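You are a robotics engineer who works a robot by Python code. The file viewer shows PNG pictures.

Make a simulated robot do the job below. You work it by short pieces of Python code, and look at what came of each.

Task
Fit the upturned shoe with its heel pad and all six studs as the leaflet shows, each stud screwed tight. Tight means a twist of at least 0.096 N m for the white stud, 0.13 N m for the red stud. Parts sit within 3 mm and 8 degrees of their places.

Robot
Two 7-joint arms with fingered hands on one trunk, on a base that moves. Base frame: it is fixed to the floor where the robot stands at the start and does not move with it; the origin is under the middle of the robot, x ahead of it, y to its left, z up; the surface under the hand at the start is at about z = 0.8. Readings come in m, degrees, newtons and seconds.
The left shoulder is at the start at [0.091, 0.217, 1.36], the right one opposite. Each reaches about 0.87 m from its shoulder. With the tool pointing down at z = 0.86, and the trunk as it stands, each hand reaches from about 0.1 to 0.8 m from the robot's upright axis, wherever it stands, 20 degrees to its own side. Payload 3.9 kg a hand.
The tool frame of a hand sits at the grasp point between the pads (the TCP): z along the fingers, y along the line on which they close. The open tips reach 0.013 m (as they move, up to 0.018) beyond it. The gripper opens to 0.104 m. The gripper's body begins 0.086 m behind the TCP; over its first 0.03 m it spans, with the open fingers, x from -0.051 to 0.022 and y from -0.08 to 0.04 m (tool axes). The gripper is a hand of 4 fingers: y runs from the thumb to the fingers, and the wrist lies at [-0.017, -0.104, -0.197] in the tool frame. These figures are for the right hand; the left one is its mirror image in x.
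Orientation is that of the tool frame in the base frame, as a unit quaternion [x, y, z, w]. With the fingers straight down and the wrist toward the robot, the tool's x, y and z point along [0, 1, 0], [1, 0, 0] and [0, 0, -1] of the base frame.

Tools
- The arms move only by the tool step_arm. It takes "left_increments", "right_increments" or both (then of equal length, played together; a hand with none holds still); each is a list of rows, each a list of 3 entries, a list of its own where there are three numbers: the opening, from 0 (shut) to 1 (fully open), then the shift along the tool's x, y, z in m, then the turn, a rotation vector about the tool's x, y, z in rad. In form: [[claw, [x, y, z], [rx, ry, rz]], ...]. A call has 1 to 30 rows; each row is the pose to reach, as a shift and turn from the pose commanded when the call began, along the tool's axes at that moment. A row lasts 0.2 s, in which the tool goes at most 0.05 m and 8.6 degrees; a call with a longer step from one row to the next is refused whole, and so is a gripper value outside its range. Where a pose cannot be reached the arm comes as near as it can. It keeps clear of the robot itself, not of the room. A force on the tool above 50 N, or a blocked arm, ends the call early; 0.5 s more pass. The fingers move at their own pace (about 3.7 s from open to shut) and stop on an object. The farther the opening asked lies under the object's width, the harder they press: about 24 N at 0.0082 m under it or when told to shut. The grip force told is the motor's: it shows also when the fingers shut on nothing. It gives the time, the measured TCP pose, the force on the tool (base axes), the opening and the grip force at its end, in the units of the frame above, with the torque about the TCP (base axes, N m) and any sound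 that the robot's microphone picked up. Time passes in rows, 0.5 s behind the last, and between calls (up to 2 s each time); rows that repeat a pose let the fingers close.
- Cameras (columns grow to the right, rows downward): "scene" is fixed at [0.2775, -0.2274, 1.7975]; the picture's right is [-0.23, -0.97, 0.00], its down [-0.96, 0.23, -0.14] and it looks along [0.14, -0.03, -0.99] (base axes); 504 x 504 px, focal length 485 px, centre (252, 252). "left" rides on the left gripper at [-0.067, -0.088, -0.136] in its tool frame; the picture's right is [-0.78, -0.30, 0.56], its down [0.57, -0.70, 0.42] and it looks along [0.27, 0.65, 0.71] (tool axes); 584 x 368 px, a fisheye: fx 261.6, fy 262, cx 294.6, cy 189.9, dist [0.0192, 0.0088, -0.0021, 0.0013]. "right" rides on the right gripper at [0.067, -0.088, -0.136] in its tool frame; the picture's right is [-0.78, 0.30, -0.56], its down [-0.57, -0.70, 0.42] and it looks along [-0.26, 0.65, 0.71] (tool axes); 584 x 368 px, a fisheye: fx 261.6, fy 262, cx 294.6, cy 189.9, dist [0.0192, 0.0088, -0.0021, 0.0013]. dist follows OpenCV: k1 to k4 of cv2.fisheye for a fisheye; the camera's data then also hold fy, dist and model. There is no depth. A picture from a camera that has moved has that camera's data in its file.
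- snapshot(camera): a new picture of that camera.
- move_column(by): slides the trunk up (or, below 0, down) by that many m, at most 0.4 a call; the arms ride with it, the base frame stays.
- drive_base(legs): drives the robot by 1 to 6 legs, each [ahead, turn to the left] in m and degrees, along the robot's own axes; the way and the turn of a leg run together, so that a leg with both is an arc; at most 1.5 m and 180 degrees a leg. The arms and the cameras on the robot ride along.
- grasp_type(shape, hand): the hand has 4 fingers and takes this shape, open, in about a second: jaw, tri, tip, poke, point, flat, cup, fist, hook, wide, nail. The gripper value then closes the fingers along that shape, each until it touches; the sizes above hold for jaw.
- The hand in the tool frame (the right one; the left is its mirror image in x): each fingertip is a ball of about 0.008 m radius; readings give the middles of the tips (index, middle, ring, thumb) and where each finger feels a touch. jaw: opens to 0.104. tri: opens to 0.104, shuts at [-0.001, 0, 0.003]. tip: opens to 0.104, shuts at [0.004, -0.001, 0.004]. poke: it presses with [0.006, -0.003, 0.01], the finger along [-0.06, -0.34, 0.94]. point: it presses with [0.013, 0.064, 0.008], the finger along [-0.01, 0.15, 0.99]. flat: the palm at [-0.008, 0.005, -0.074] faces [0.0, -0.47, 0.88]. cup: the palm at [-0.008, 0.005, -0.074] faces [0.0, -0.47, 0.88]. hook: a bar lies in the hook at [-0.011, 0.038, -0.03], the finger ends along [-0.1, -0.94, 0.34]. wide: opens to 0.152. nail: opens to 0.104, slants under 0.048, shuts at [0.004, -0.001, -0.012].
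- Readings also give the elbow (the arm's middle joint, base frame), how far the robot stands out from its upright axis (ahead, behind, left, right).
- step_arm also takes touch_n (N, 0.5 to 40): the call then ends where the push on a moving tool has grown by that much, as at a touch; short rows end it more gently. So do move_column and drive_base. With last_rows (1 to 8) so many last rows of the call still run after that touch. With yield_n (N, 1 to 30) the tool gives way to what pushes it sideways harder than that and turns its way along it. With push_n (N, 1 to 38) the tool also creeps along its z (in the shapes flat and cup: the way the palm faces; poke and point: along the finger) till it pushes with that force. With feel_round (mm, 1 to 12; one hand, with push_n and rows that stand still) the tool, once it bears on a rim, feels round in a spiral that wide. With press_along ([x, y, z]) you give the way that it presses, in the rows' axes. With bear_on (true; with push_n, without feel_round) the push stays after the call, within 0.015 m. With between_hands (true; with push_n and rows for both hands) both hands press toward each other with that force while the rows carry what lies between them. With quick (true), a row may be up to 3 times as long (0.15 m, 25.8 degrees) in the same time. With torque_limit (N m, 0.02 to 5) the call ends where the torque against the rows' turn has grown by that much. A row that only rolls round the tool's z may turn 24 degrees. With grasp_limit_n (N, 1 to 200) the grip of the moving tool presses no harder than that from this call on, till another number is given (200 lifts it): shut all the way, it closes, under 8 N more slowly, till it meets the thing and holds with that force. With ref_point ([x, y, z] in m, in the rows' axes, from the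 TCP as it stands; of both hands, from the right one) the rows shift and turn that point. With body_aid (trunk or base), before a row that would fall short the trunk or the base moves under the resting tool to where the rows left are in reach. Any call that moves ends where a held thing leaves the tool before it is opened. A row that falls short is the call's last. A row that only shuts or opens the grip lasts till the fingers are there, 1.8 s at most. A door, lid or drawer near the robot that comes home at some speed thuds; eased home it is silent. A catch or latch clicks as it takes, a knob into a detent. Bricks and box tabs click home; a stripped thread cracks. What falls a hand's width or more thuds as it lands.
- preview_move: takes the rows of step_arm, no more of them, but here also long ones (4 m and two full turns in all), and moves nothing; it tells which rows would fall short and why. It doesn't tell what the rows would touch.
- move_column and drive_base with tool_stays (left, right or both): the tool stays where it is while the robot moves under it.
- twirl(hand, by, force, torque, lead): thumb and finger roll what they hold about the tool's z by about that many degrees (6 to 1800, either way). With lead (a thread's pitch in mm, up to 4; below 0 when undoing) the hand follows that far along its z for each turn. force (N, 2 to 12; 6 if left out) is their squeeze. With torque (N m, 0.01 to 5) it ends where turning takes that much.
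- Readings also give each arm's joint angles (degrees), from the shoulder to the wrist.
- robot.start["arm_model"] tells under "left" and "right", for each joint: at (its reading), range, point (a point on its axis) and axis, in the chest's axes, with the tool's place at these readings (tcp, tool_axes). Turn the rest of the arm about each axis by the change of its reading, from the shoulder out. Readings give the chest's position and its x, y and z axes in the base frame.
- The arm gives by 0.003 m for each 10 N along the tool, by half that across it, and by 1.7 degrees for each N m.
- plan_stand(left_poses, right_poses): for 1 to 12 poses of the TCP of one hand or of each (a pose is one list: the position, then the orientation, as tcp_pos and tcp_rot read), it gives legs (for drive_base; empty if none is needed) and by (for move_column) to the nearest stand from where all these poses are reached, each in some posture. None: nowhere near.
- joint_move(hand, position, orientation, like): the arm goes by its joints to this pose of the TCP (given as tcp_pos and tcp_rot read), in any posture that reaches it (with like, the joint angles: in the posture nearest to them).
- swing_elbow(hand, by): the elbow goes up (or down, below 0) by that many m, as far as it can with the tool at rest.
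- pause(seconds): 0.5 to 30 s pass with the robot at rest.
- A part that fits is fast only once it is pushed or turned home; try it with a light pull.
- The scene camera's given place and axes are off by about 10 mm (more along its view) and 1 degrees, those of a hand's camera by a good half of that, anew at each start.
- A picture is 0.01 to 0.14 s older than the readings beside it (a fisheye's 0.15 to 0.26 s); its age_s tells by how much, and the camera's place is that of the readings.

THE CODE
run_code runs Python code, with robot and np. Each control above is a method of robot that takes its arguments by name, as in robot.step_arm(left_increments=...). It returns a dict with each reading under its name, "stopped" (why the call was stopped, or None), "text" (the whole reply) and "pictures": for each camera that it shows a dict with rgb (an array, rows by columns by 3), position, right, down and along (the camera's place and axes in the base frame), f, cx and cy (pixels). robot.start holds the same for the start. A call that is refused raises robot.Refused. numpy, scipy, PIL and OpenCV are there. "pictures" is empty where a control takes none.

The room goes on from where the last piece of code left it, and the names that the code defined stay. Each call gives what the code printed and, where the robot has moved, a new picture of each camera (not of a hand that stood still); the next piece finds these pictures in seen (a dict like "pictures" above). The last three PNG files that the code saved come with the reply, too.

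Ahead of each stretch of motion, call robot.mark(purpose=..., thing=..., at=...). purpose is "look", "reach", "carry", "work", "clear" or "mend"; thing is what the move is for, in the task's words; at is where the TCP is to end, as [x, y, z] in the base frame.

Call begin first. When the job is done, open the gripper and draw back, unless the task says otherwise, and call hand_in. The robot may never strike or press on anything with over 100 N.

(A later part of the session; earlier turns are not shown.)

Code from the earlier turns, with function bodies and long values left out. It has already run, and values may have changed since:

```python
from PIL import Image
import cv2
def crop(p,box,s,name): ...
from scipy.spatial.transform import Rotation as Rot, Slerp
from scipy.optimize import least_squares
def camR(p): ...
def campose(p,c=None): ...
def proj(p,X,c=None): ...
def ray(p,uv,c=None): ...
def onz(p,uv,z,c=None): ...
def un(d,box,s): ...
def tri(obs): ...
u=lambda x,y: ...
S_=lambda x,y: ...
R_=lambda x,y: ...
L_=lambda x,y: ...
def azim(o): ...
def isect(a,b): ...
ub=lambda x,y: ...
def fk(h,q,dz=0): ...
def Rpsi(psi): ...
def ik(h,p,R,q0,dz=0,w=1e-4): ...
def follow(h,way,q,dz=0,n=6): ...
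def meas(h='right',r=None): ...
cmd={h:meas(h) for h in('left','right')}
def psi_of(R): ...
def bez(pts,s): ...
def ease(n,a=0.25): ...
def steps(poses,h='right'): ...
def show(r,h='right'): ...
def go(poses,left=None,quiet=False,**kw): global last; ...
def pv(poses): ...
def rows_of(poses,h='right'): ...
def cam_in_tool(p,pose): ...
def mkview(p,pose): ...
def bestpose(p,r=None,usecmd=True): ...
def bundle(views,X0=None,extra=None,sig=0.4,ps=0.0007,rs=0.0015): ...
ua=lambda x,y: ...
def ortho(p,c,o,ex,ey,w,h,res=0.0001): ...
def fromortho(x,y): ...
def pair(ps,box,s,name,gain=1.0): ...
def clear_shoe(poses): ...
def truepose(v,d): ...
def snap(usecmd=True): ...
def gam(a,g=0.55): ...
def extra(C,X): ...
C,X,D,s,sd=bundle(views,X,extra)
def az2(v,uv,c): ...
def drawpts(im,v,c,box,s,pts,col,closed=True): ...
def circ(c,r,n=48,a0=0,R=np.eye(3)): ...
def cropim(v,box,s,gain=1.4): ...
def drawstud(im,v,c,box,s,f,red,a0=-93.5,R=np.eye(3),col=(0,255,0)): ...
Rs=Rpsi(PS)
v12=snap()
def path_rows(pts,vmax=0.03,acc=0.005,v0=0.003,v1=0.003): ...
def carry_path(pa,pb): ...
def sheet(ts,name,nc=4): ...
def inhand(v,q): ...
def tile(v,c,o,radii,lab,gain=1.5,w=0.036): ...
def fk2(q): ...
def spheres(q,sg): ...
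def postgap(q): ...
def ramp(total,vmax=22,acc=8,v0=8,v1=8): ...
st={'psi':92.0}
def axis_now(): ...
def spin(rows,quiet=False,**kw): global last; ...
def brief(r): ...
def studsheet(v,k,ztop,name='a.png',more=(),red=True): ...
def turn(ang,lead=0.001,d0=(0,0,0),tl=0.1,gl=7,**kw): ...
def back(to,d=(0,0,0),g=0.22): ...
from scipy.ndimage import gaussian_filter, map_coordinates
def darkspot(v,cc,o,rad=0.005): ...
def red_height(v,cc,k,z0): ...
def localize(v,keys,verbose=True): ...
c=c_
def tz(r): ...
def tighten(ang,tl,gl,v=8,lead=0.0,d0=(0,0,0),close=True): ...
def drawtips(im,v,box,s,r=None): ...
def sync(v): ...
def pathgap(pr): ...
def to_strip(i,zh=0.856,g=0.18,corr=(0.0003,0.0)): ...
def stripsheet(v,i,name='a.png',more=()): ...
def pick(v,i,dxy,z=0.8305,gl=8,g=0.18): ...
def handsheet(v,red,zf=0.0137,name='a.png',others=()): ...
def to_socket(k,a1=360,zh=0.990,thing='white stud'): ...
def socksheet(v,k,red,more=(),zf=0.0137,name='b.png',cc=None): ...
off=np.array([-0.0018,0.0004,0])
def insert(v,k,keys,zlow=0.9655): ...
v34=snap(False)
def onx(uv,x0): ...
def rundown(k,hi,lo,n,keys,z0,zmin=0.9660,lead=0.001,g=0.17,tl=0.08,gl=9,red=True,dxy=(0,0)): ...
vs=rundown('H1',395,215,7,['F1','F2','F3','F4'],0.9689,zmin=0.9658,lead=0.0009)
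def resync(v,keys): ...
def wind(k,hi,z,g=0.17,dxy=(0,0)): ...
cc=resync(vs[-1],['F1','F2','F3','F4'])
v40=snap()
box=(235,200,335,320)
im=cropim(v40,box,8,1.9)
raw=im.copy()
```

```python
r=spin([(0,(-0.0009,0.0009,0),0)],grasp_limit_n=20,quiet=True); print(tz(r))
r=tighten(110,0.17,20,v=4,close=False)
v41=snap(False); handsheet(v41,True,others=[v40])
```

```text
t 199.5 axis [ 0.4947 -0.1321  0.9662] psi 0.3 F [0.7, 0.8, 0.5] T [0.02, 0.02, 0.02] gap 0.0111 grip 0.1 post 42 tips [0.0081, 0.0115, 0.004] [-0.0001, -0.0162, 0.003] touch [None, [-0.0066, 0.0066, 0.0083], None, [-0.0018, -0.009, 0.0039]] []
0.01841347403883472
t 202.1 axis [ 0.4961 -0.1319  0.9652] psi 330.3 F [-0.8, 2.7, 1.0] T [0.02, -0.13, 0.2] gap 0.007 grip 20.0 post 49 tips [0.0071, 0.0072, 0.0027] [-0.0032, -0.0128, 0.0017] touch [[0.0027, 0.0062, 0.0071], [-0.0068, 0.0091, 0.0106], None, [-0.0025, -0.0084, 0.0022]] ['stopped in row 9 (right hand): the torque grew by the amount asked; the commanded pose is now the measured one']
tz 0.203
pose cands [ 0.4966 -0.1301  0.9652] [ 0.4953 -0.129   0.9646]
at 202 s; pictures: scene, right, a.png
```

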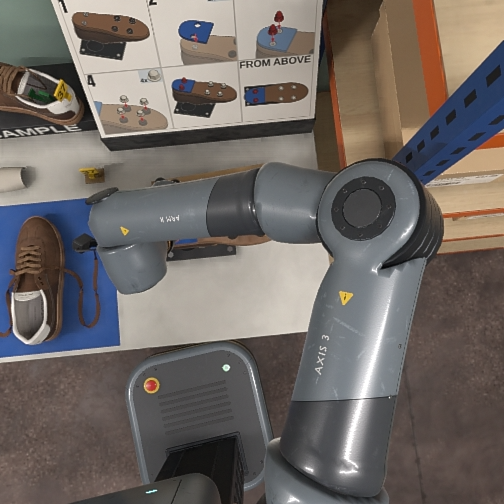

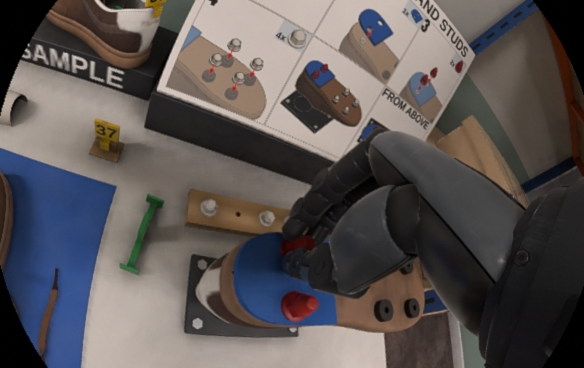

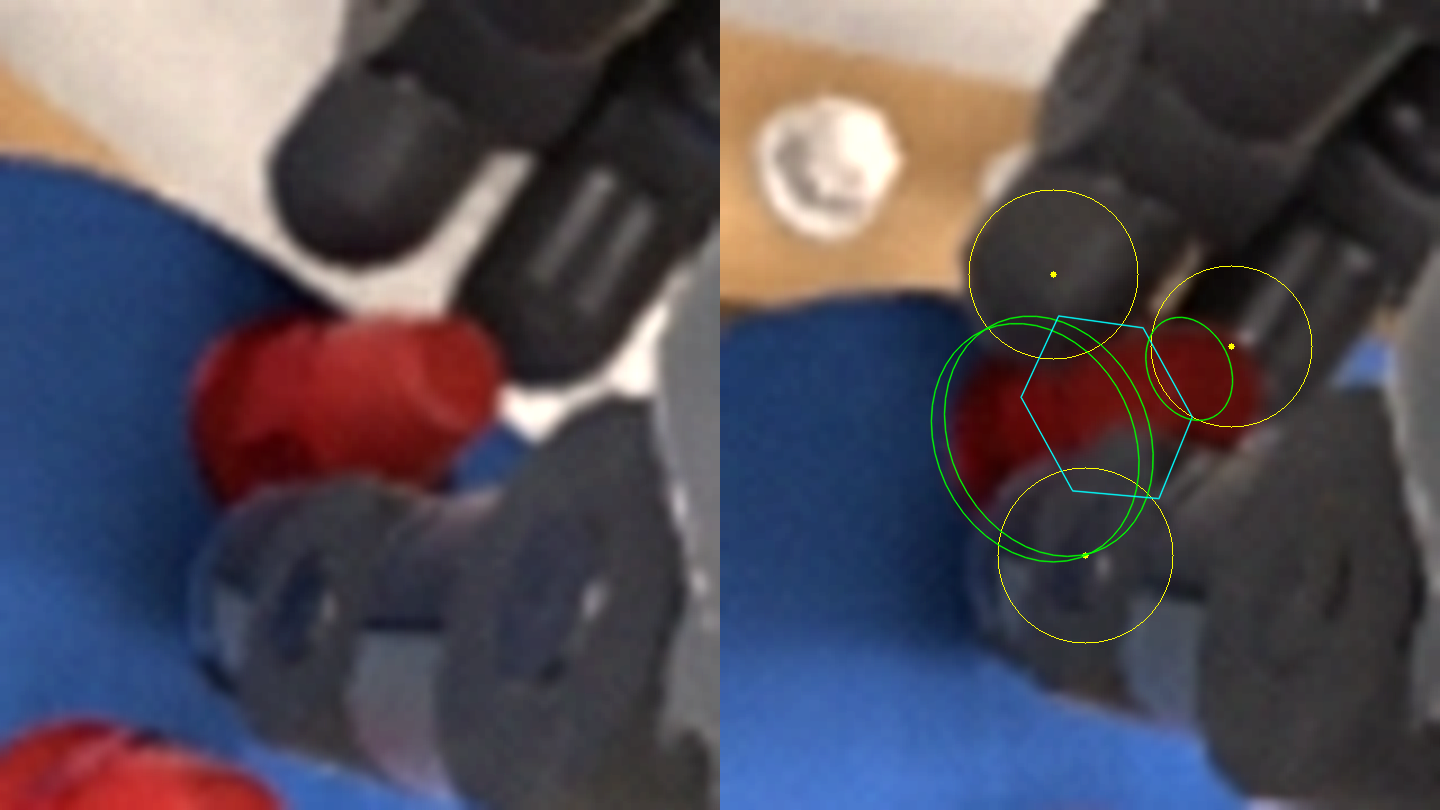

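```python
cc=resync(v41,['F2','F4'])
X['S5h']=X['S5f']-[0,0,0.002]
off=np.array([-0.0015,0.0002,0])
v42=to_strip(4); stripsheet(v42,4,more=(3,2))
```

```text
loc shift mm [ 0.8491  0.2323 -0.729 ] rot deg [ 0.0687 -0.0275  0.1664] res px 0.16
resync [ 0.4968 -0.1293  0.965 ] 330.17823484263744 tilt [ 0.0106 -0.0031]
shoe gap 0.02265827580239285 post gap 0.05019250562518417 (np.float64(0.02908460604802763), np.float64(7.272279355329726)) every row is in reach
t 206.5 axis [ 0.5722 -0.2335  0.8547] psi 272.1 F [-0.6, 0.9, -0.2] T [0.01, -0.02, -0.01] gap 0.0184 grip 0.0 post 90 tips [0.0077, 0.0172, 0.0045] [-0.0001, -0.0178, 0.0036] touch None []
pose cands [ 0.5737 -0.2332  0.8547] [ 0.5722 -0.2319  0.854 ] [ 0.5747 -0.2314  0.856 ]
at 206 s; pictures: scene, right, a.png
```

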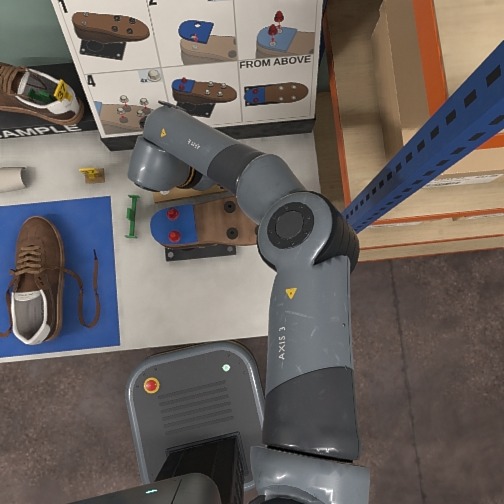

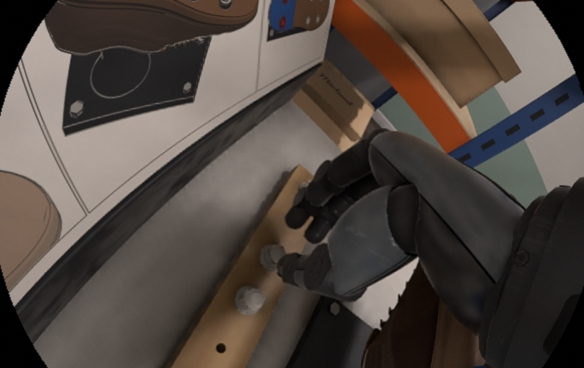

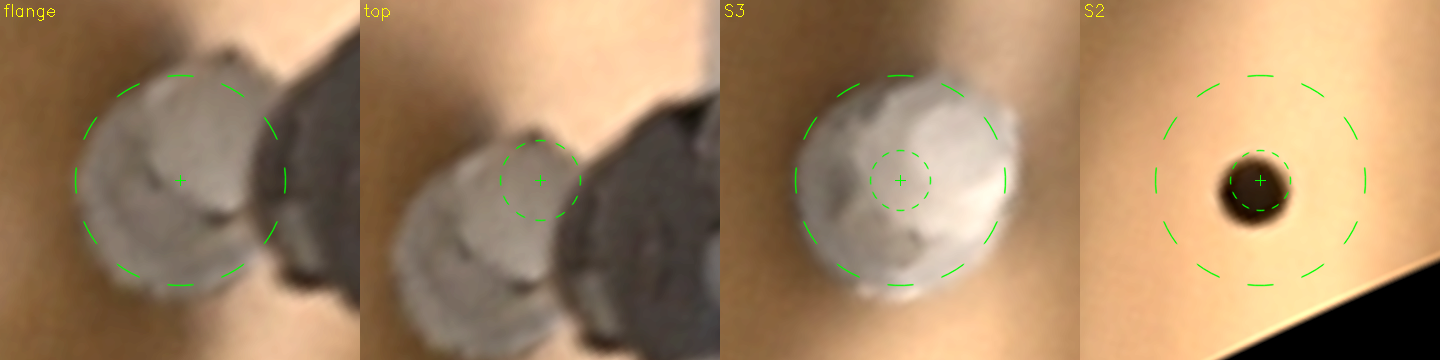

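```python
def pickw(v,i,dxy,gl=7,g=0.18):
    cmd['right']=(v['pose'][0].copy(),Rs)
    xy=(X['S%df'%i]-Rs@off)[:2]+dxy
    r=go([(g,(*xy,z_),Rs) for z_ in [0.850,0.845,0.840,0.836,0.833,0.831,0.8298,0.8286,0.8274,0.8262]],touch_n=2.5,quiet=True); brief(r)
    z=r['right_tcp_pos'][2]; cmd['right']=(np.r_[xy,z],Rs)
    assert z<0.8325
    r=go([(0.0,(*xy,z-0.0003),Rs)],grasp_limit_n=gl,quiet=True); brief(r); v=snap(); cmd['right']=(v['pose'][0].copy(),Rs); return v
v43=pickw(v42,4,(0.0004,0.0011)); handsheet(v43,False,zf=0.013)
```

```text
t 209.1 axis [ 0.5738 -0.2303  0.8298] psi 272.1 F [-0.1, 0.0, 1.6] T [0.02, -0.05, -0.02] gap 0.0201 grip 0.1 post 106 tips [0.0077, 0.0172, 0.0045] [-0.0001, -0.0178, 0.0036] touch [[0.0128, 0.0179, 0.013], None, None, None] ["stopped in row 10 (right hand): the force on the tool changed by as much as was asked; the commanded pose now lies on the row's line, as far along as the tool got"]
t 210.4 axis [ 0.5737 -0.2303  0.83  ] psi 272.1 F [-0.3, 0.1, 1.3] T [-0.01, -0.03, -0.03] gap 0.0091 grip 4.9 post 106 tips [0.0086, 0.0108, 0.0042] [-0.0016, -0.013, 0.0025] touch [[0.0053, 0.0064, 0.0038], [-0.0075, 0.0097, 0.0108], None, [-0.0029, -0.0073, 0.0029]] []
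pose cands [ 0.5752 -0.23    0.83  ] [ 0.5761 -0.2286  0.8285] [ 0.5748 -0.2303  0.8295]
at 210 s; pictures: scene, right, a.png
```

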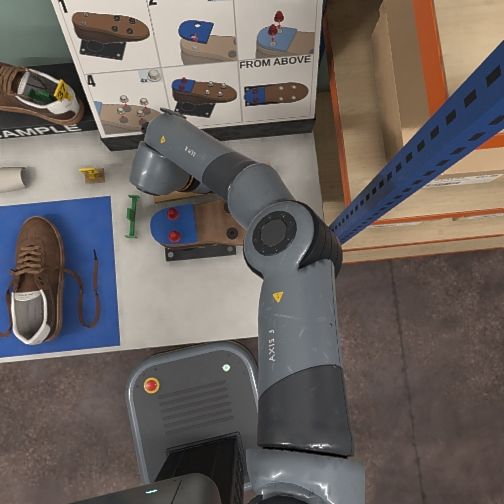

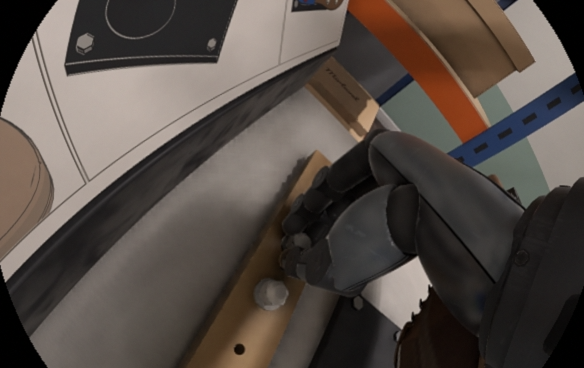

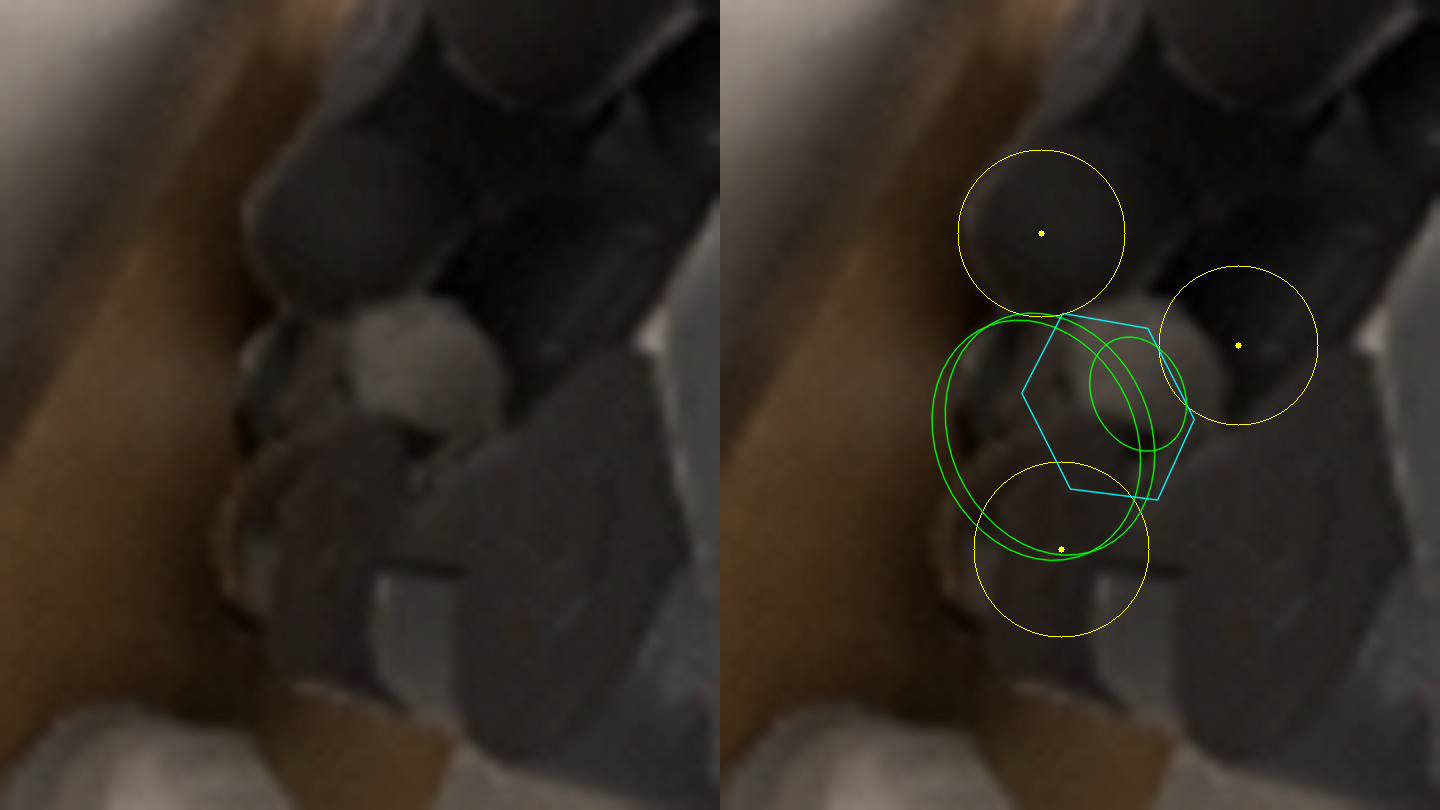

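```python
v44=to_socket('F1'); handsheet(v44,False,zf=0.0125,others=[v43]); socksheet(v44,'F1',False,more=('F3','F2','F4'),zf=0.0125)
```

```text
18 shoe gap 0.013 post gap 0.03548788819457753 every row is in reach
t 214.3 axis [ 0.484  -0.2342  0.9901] psi 359.8 F [0.4, -0.1, -0.6] T [-0.02, 0.0, 0.0] gap 0.0071 grip 5.1 post 54 tips [0.0086, 0.0108, 0.0042] [0.0003, -0.0132, 0.0032] touch [[0.0055, 0.0062, 0.0038], [-0.007, 0.009, 0.0102], None, [-0.0033, -0.0071, 0.0041]] []
pose cands [ 0.4838 -0.2327  0.9901] [ 0.4845 -0.2324  0.9891] [ 0.4852 -0.2313  0.99  ]
at 214 s; pictures: scene, right, a.png, b.png
```

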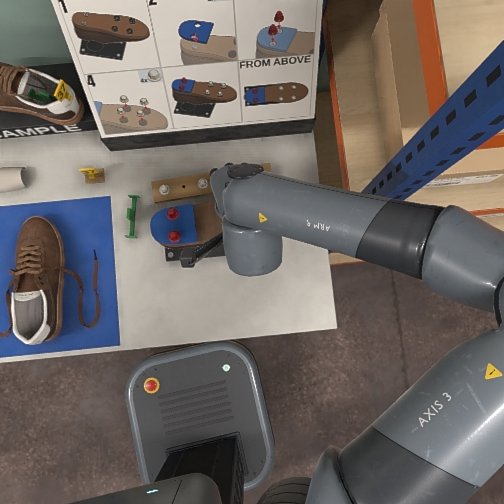

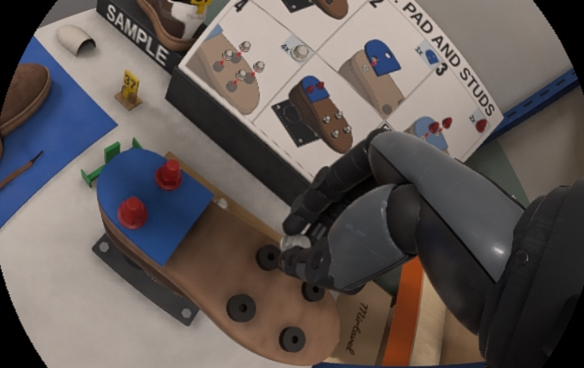

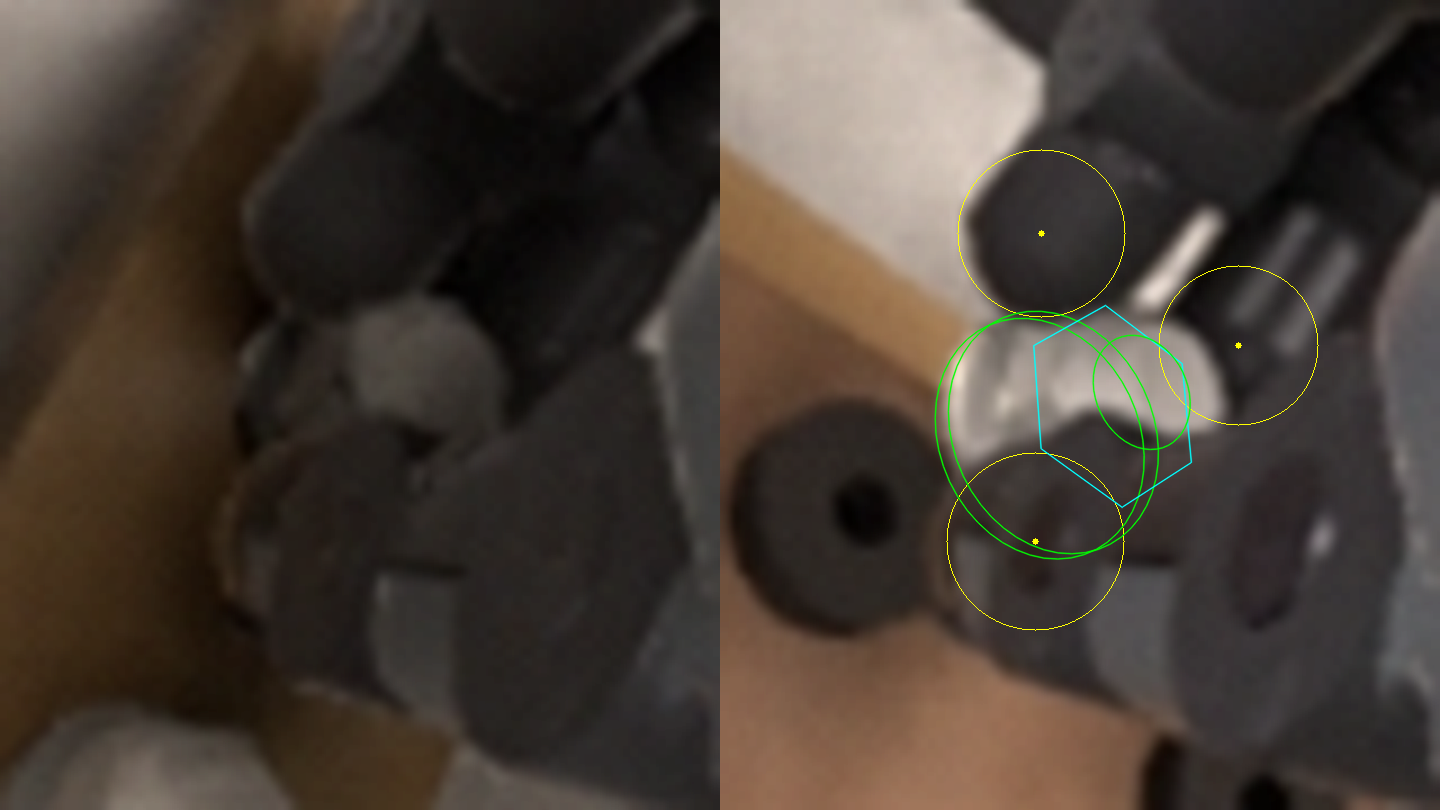

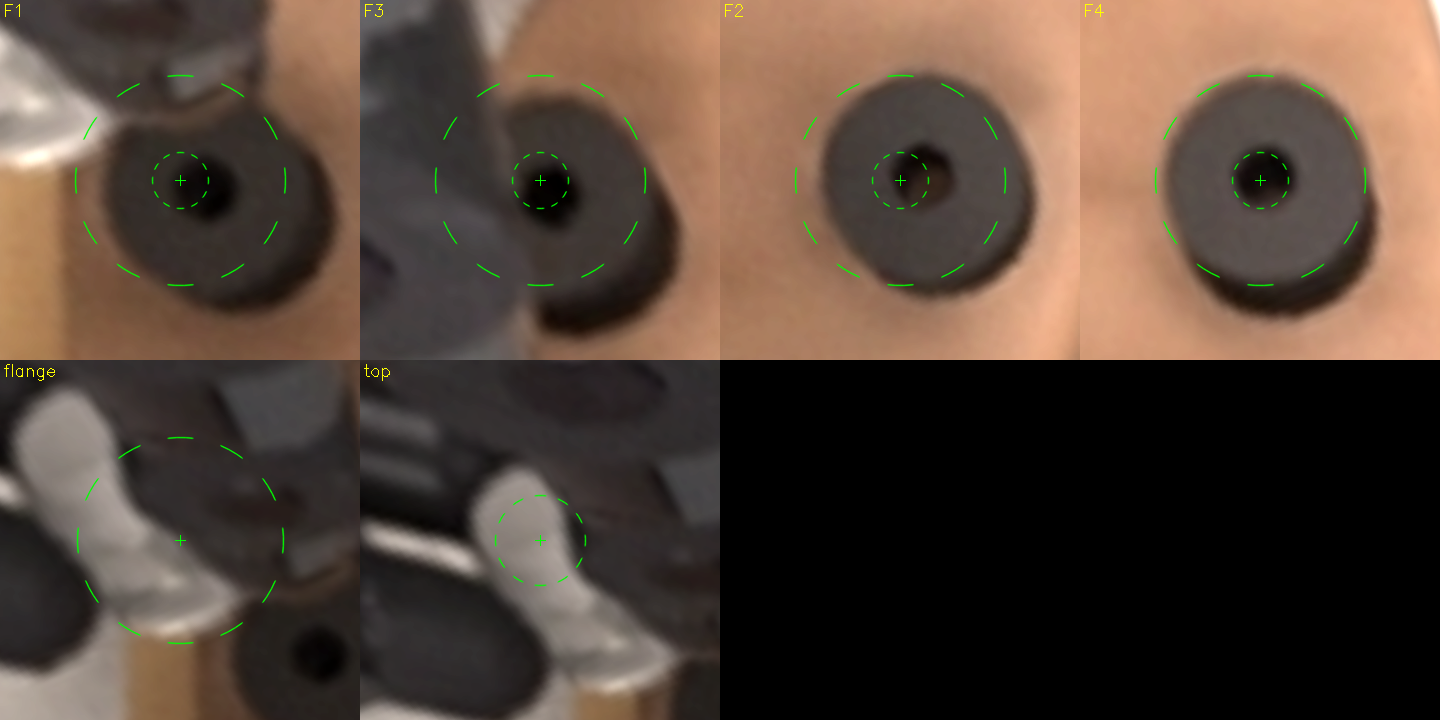

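```python
off=np.array([-0.001,0.001,0])
v45=insert(v44,'F1',['F1','F3','F2','F4'])
cc,x=localize(v45,['F2','F4']); print('true tcp',v45['pose'][0]+x[:3])
handsheet(v45,False,zf=0.0125,others=[v44])
```

```text
loc shift mm [1.7409 0.1488 2.4306] rot deg [-0.0291 -0.0643 -2.1649] res px 0.91
true tcp [ 0.4862 -0.232   0.9922] axis err mm [ 1.7976 -0.1471]
t 216.6 axis [ 0.484  -0.2325  0.9721] psi 359.7 F [-0.3, 0.4, 1.2] T [0.0, 0.02, -0.06] gap 0.007 grip 6.0 post 49 tips [0.0086, 0.0108, 0.0042] [0.0003, -0.0132, 0.0032] touch [[0.0038, 0.0063, 0.004], [-0.007, 0.0092, 0.0088], None, [-0.0036, -0.0064, 0.0045]] ["stopped in row 8 (right hand): the force on the tool changed by as much as was asked; the commanded pose now lies on the row's line, as far along as the tool got"]
pose cands [ 0.483  -0.2315  0.9721] [ 0.4818 -0.231   0.9713]
loc shift mm [ 0.  0. -0.] rot deg [ 0. -0.  0.] res px 2.21
true tcp [ 0.4824 -0.2313  0.9717]
at 217 s; pictures: scene, right, a.png
```

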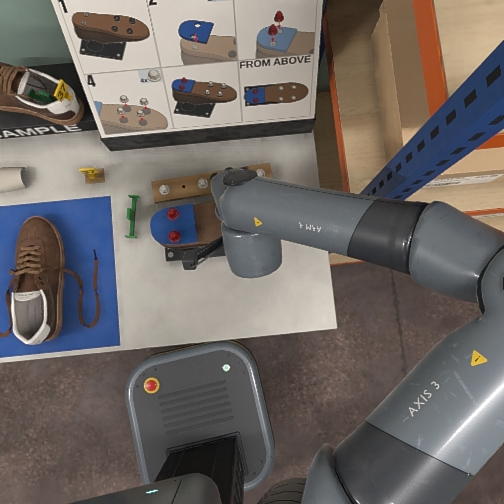

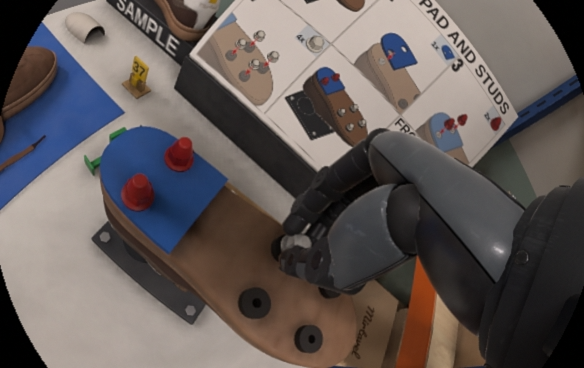

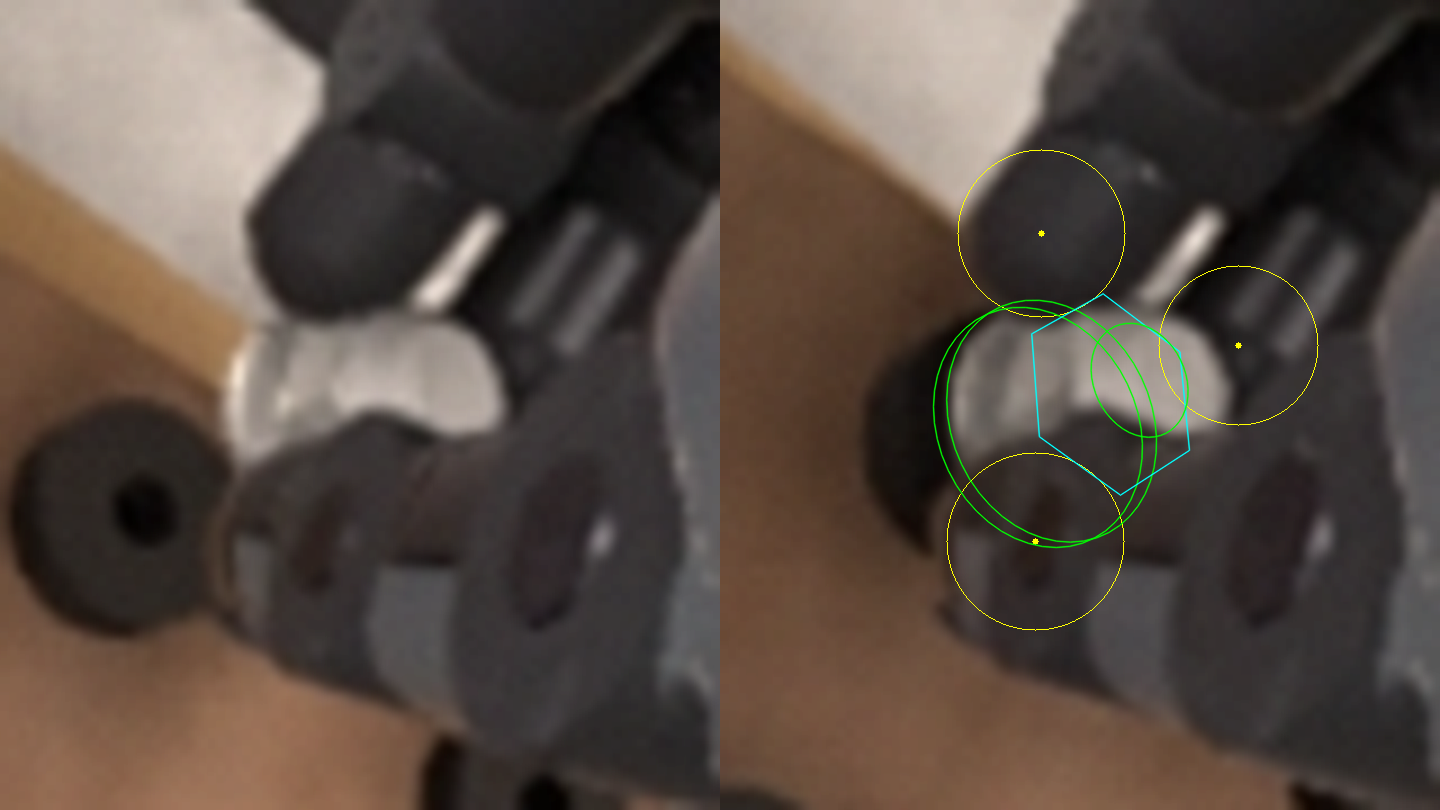

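```python
def localize(v,keys,verbose=True,yr=6):
    W=np.array([X[k] for k in keys]); Rc,tc=campose(v); a=v['pose'][0]
    def tod(x):
        dR=Rot.from_rotvec(x[3:]).as_matrix(); t=a+dR@(tc-a)+x[:3]
        return np.r_[Rc.T@(t-tc),Rc.T@x[3:]]
    L=np.log(v['rgb'].astype(float).mean(2)+12); best=None
    for yw in np.radians(np.arange(-yr,yr+.1,0.4)):
        x=np.r_[0,0,-0.0009,0,0,yw]; cc=C['right']+tod(x); sc=0
        for w in W:
            ui=proj(v,circ(w,0.001,6),cc); uo=proj(v,circ(w,0.0053,12),cc)
            o_=map_coordinates(L,[uo[:,1],uo[:,0]],order=1); sc+=np.sort(o_)[2]-map_coordinates(L,[ui[:,1],ui[:,0]],order=1).mean()
        if best is None or sc>best[0]: best=(sc,x)
    x=best[1]
    for it in range(2):
        U=np.array([darkspot(v,C['right']+tod(x),X[k],0.004)[0] for k in keys])
        f=lambda x:np.r_[((proj(v,W,C['right']+tod(x))-U)/0.3).ravel(),(x[:3]-[0,0,-0.0008])/0.001,x[3:]/[0.002,0.002,0.04*yr/6]]
        s=least_squares(f,x,x_scale=0.001,loss='soft_l1'); x=s.x
    if verbose: print('loc shift mm',x[:3]*1000,'rot deg',np.degrees(x[3:]),'res px %.2f'%(np.abs(s.fun[:-6]).max()*0.3))
    return C['right']+tod(x),x
cc,x=localize(v45,['F2','F4'],yr=0.8); p=v45['pose'][0]+x[:3]; print('true tcp',p,'axis err',(p+v45['pose'][1]@off-X['F1'])[:2]*1000)
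v=v45
sheet([tile(v,cc,X['F2'],[.0028,.0105],'F2',2),tile(v,cc,X['F4'],[.0028,.0105],'F4',2),tile(v,cc,np.r_[X['H1'][:2],.9728],[.004],'H1top',1.6),tile(v,cc,np.r_[X['H2'][:2],.9728],[.004],'H2top',1.6),
 tile(v,cc,X['F1'],[.0105],'F1',3),tile(v,cc,X['F1']-[0,0,.0055],[.0105],'F1base',3),tile(v,cc,np.r_[X['F1'][:2],p[2]-.012],[.0103],'flange',1.5),tile(v,cc,X['F2']-[0,0,.0055],[.0105],'F2base',2)],'a.png')
```

```text
loc shift mm [ 1.8419 -0.6302 -1.6174] rot deg [ 0.0278 -0.0147 -0.0309] res px 0.74
true tcp [ 0.4842 -0.2319  0.9701] axis err [-0.2175 -0.0492]
at 217 s; pictures: a.png
```

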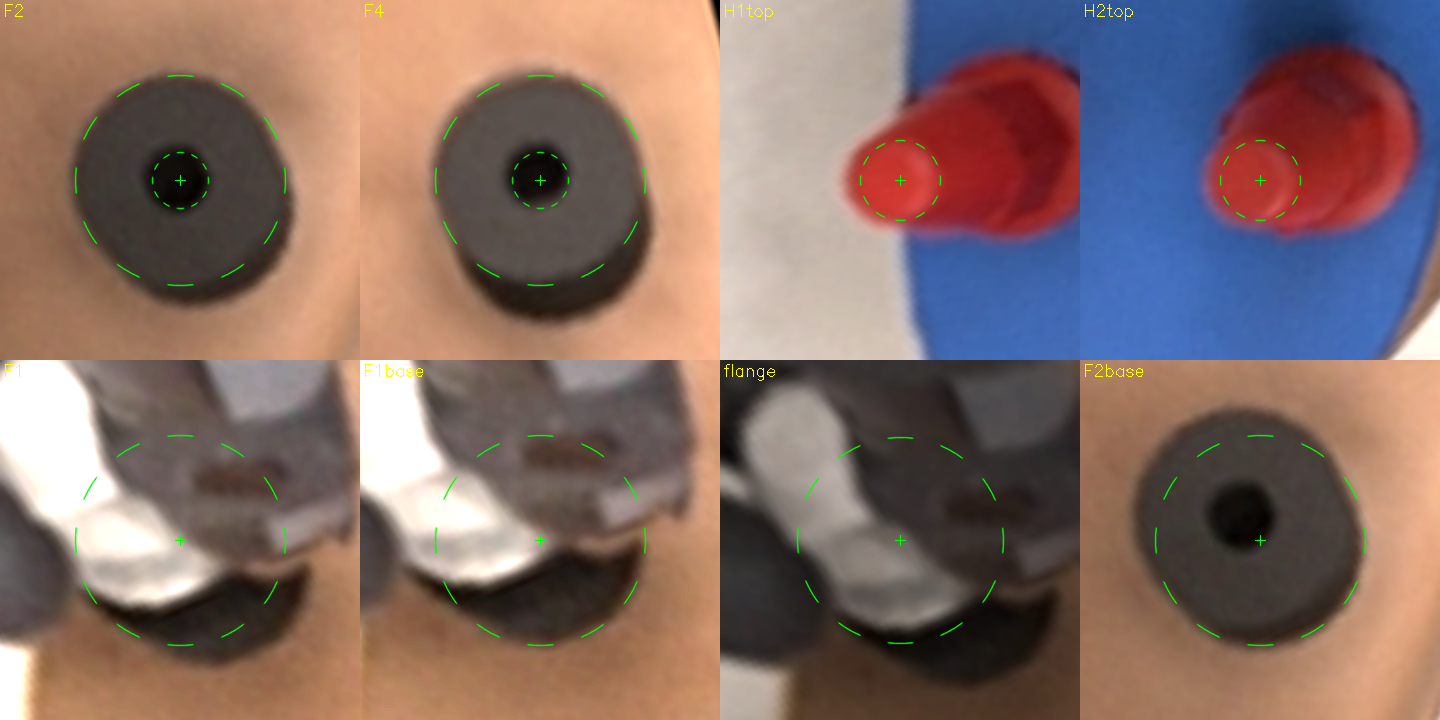

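```python
cmd['right']=(p.copy(),Rpsi(360))
r=spin([(0,np.array([-0.0009,0.0009,0])*s,0) for s in (0.33,0.66,1,1)],quiet=True,push_n=3)
v46=snap(False); cc,x=localize(v46,['F2','F4'],yr=0.8); p=v46['pose'][0]+x[:3]; print('true tcp',p,'axis err',(p+v46['pose'][1]@off-X['F1'])[:2]*1000)
handsheet(v46,False,zf=0.0125,others=[v45])
```

```text
t 217.6 axis [ 0.4833 -0.2327  0.9704] psi 359.7 F [0.9, 0.7, 2.3] T [-0.03, -0.04, -0.02] gap 0.0086 grip 4.9 post 50 tips [0.0086, 0.0108, 0.0042] [-0.0001, -0.0123, 0.0019] touch [[0.0044, 0.0063, 0.0041], [-0.0064, 0.0089, 0.0088], None, [-0.0029, -0.0065, 0.0021]] []
pose cands [ 0.4823 -0.2317  0.9704] [ 0.4823 -0.23    0.9694]
loc shift mm [ 0.8244  0.1582 -0.8504] rot deg [-0.008  -0.0023  0.4699] res px 0.29
true tcp [ 0.4831 -0.2307  0.9691] axis err [-1.3196  1.145 ]
at 218 s; pictures: scene, a.png
```

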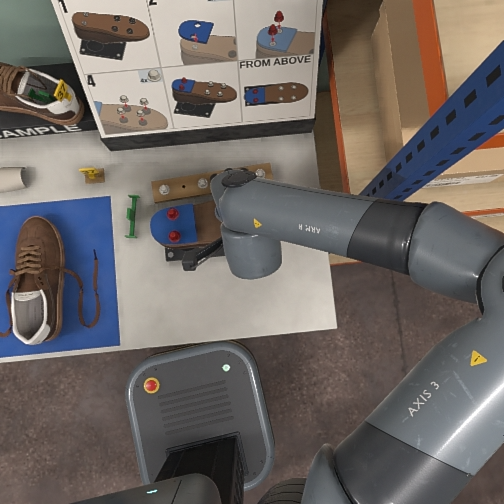

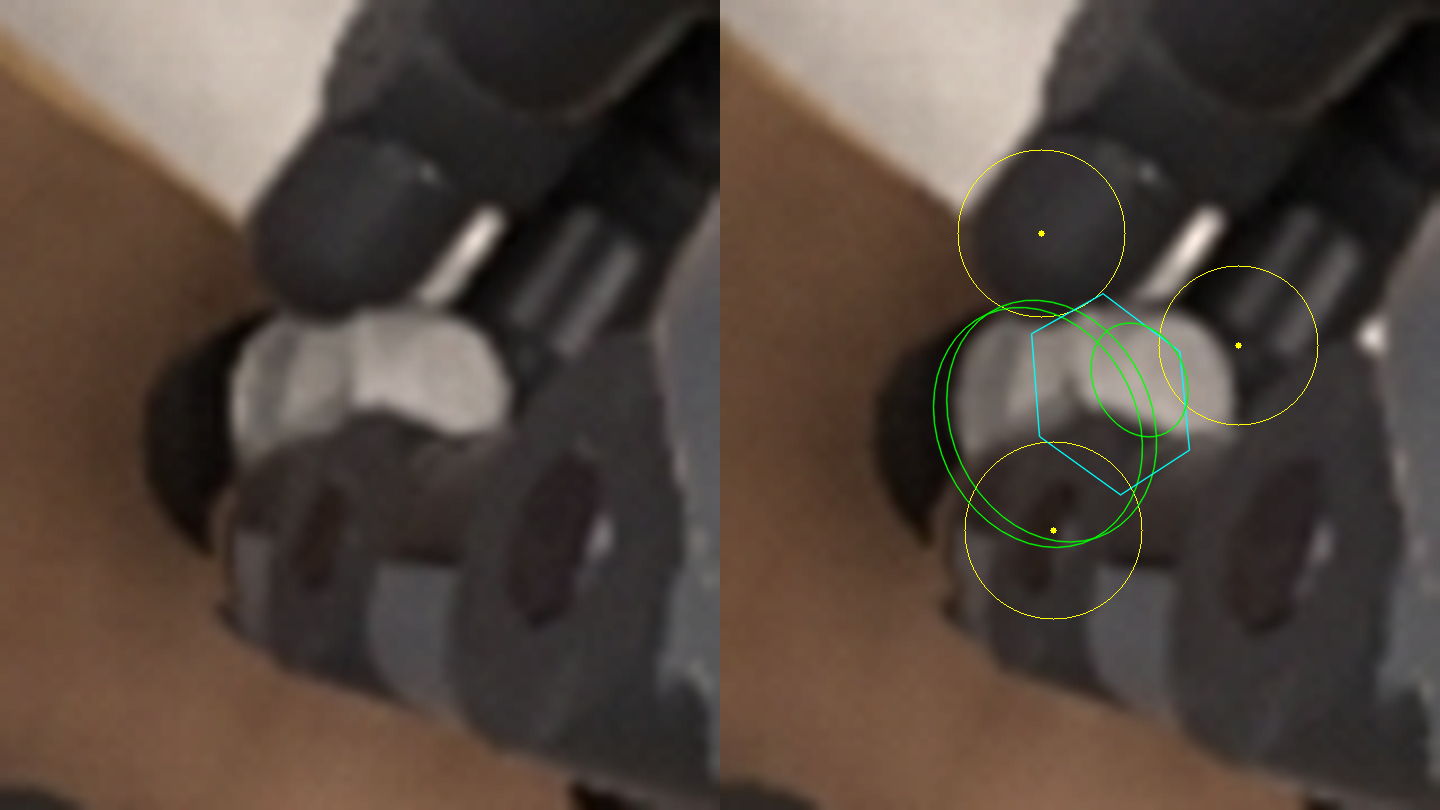

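```python
off=np.array([-0.0017,0.0012,0]); cmd['right']=(p.copy(),Rpsi(360))
robot.mark(purpose='work',thing='white stud',at=[float(X['F1'][0]),float(X['F1'][1]),0.966])
def strokegap(k,lo,hi):
    seq=list(np.arange(st['psi'],lo,-15))+list(np.arange(lo,hi,15))+list(np.arange(hi,lo-1,-15))
    return pathgap([(0,X[k]+[0,0,.016]-Rpsi(a)@off,Rpsi(a)) for a in seq])
print(strokegap('F1',215,395))
d=np.array([0.0007,-0.0002,0])
r=spin([(0.0,d*s,-145*s) for s in ramp(145,vmax=16,v0=5,v1=3,acc=5)],quiet=True,torque_limit=0.1,push_n=3)
v47=snap(False); cc,x=localize(v47,['F2','F3','F4','S5h']); p=v47['pose'][0]+x[:3]
print('true tcp',p,'axis err',(p+v47['pose'][1]@off-X['F1'])[:2]*1000)
handsheet(v47,False,zf=0.0125,others=[v46])
v=v47; sheet([tile(v,cc,X['F2'],[.0028,.0105],'F2',2),tile(v,cc,X['F3'],[.0028,.0105],'F3',2),tile(v,cc,X['F1']-[0,0,.0055],[.0105],'F1base',2.5),tile(v,cc,np.r_[X['F1'][:2],p[2]-.012],[.0103],'flange',1.5)],'b.png')
```

```text
0.03314761527543637
t 220.3 axis [ 0.4823 -0.2328  0.9697] psi 215.1 F [-0.1, -1.5, 3.2] T [-0.01, 0.03, 0.01] gap 0.0087 grip 7.2 post 40 tips [0.0079, 0.0095, 0.0044] [-0.0013, -0.0134, 0.0031] touch [[0.0038, 0.0062, 0.0042], [-0.0071, 0.0091, 0.0088], None, [-0.0027, -0.0072, 0.0034]] []
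pose cands [ 0.4843 -0.2335  0.9697] [ 0.4854 -0.2322  0.9693]
loc shift mm [ 0.3447 -0.8794 -0.8089] rot deg [0.0157 0.034  1.7518] res px 3.49
true tcp [ 0.4852 -0.2337  0.9687] axis err [-2.2099 -0.1672]
at 220 s; pictures: scene, right, a.png, b.png
```

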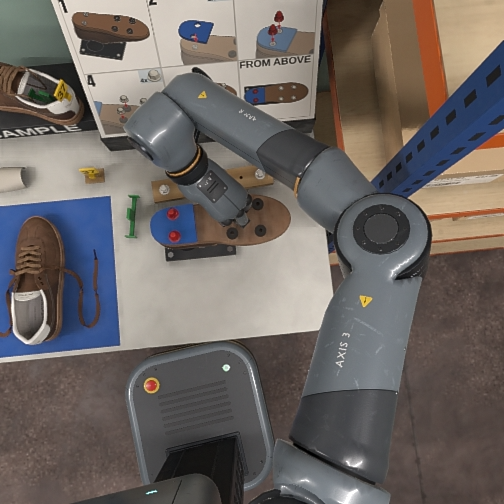

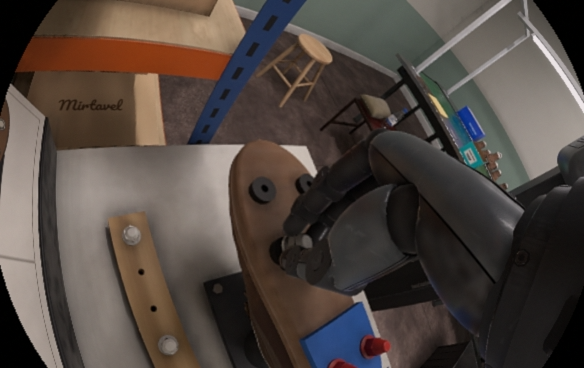

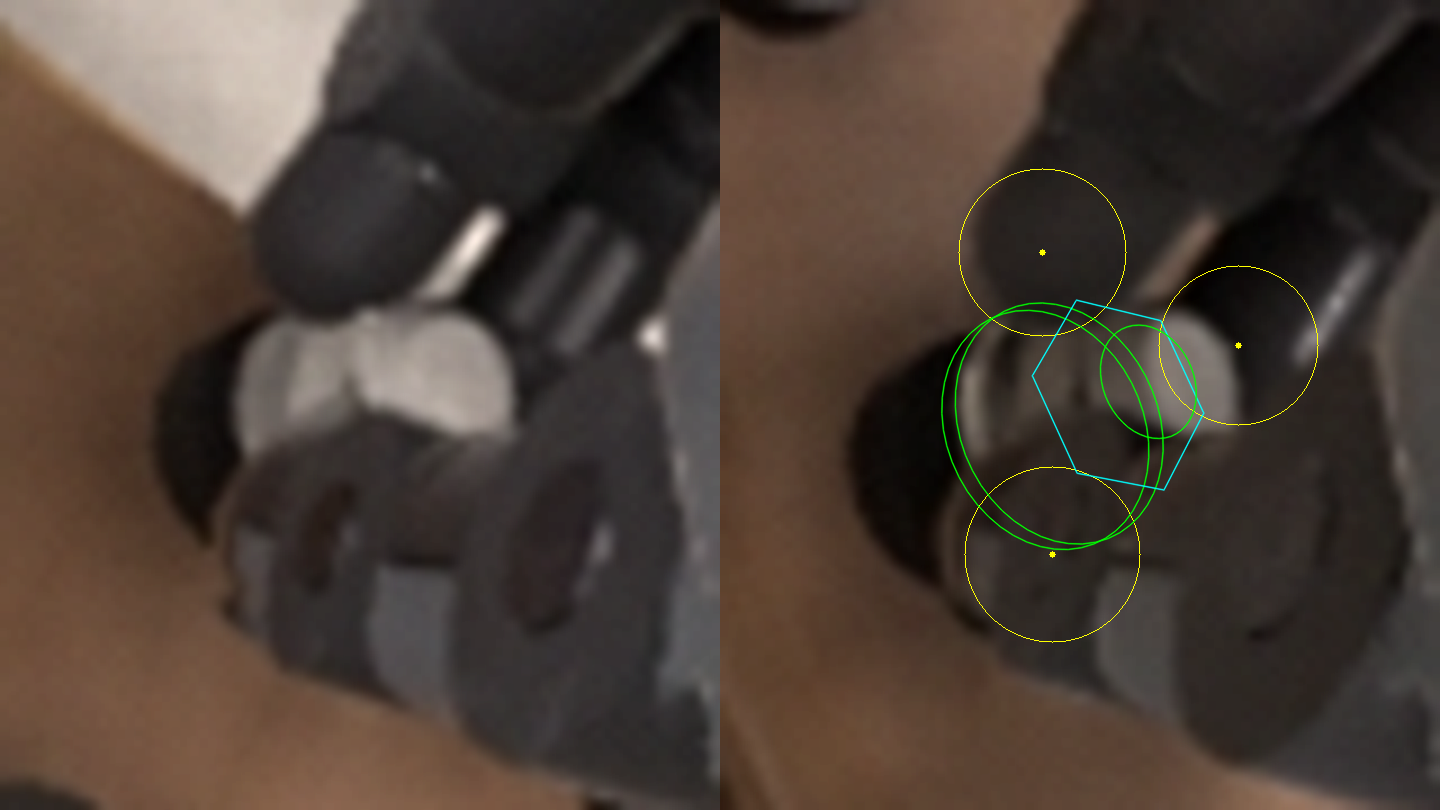

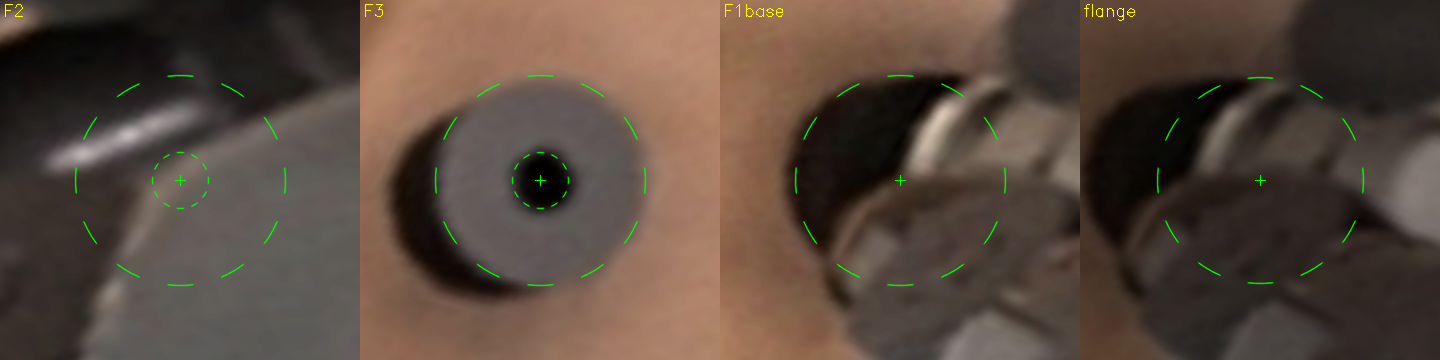

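```python
def face(v,cc,o,w=0.036,res=0.00008,gain=None):
    t=campose(v,cc)[1]; f=np.array(o)-t; f/=np.linalg.norm(f); rx=np.cross(f,[0,0,1.]); rx/=np.linalg.norm(rx); up=np.cross(rx,f)
    a=ortho(v,cc,np.array(o),rx,up,w+1e-7,w+1e-7,res).astype(float); n=a.shape[0]
    g=gain or 235/np.percentile(a[n//3:2*n//3,n//3:2*n//3],98); a=np.clip(a*g,0,255).astype(np.uint8).copy()
    cv2.putText(a,'%.1f'%np.degrees(np.arccos(-f[2])),(3,16),0,0.55,(255,255,0),1)
    def pj(W):
        d=np.atleast_2d(W)-t; k=((np.array(o)-t)@f)/(d@f); q=t+d*k[:,None]-o; return np.c_[n/2+q@rx/res,n/2-q@up/res]
    return a,pj
def wire(a,pj,b,R=np.eye(3),a0=-93.5):
    u_=R[:,2]; L=lambda P_,col,cl=True:cv2.polylines(a,[np.round(pj(P_)*8).astype(np.int32)],cl,col,1,cv2.LINE_AA,3)
    L(circ(b,0.0102,R=R),(0,255,0)); L(circ(b+0.002*u_,0.0085,6,a0,R),(255,0,255)); L(circ(b+0.010*u_,0.0085,6,a0,R),(0,255,255)); L(circ(b+0.0145*u_,0.0047,R=R),(255,0,0))
ts=[];t2=[]
for v,b,a0 in [(v12,X['S1f']+[-.0006,0,-.002],-93.5),(v42,X['S4f']+[.0004,.0012,-.002],-93.5),(v44,inhand(v44,[-.002,.0015,.0112]),-5.5),(v46,inhand(v46,[-.002,.0015,.0108]),-5.5)]:
    a,pj=face(v,c,b+[0,0,.007],w=0.032); ts.append(a.copy()); wire(a,pj,b,a0=a0); t2.append(a)
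sheet(ts+t2,'a.png')
```

```text
at 220 s; pictures: a.png
```

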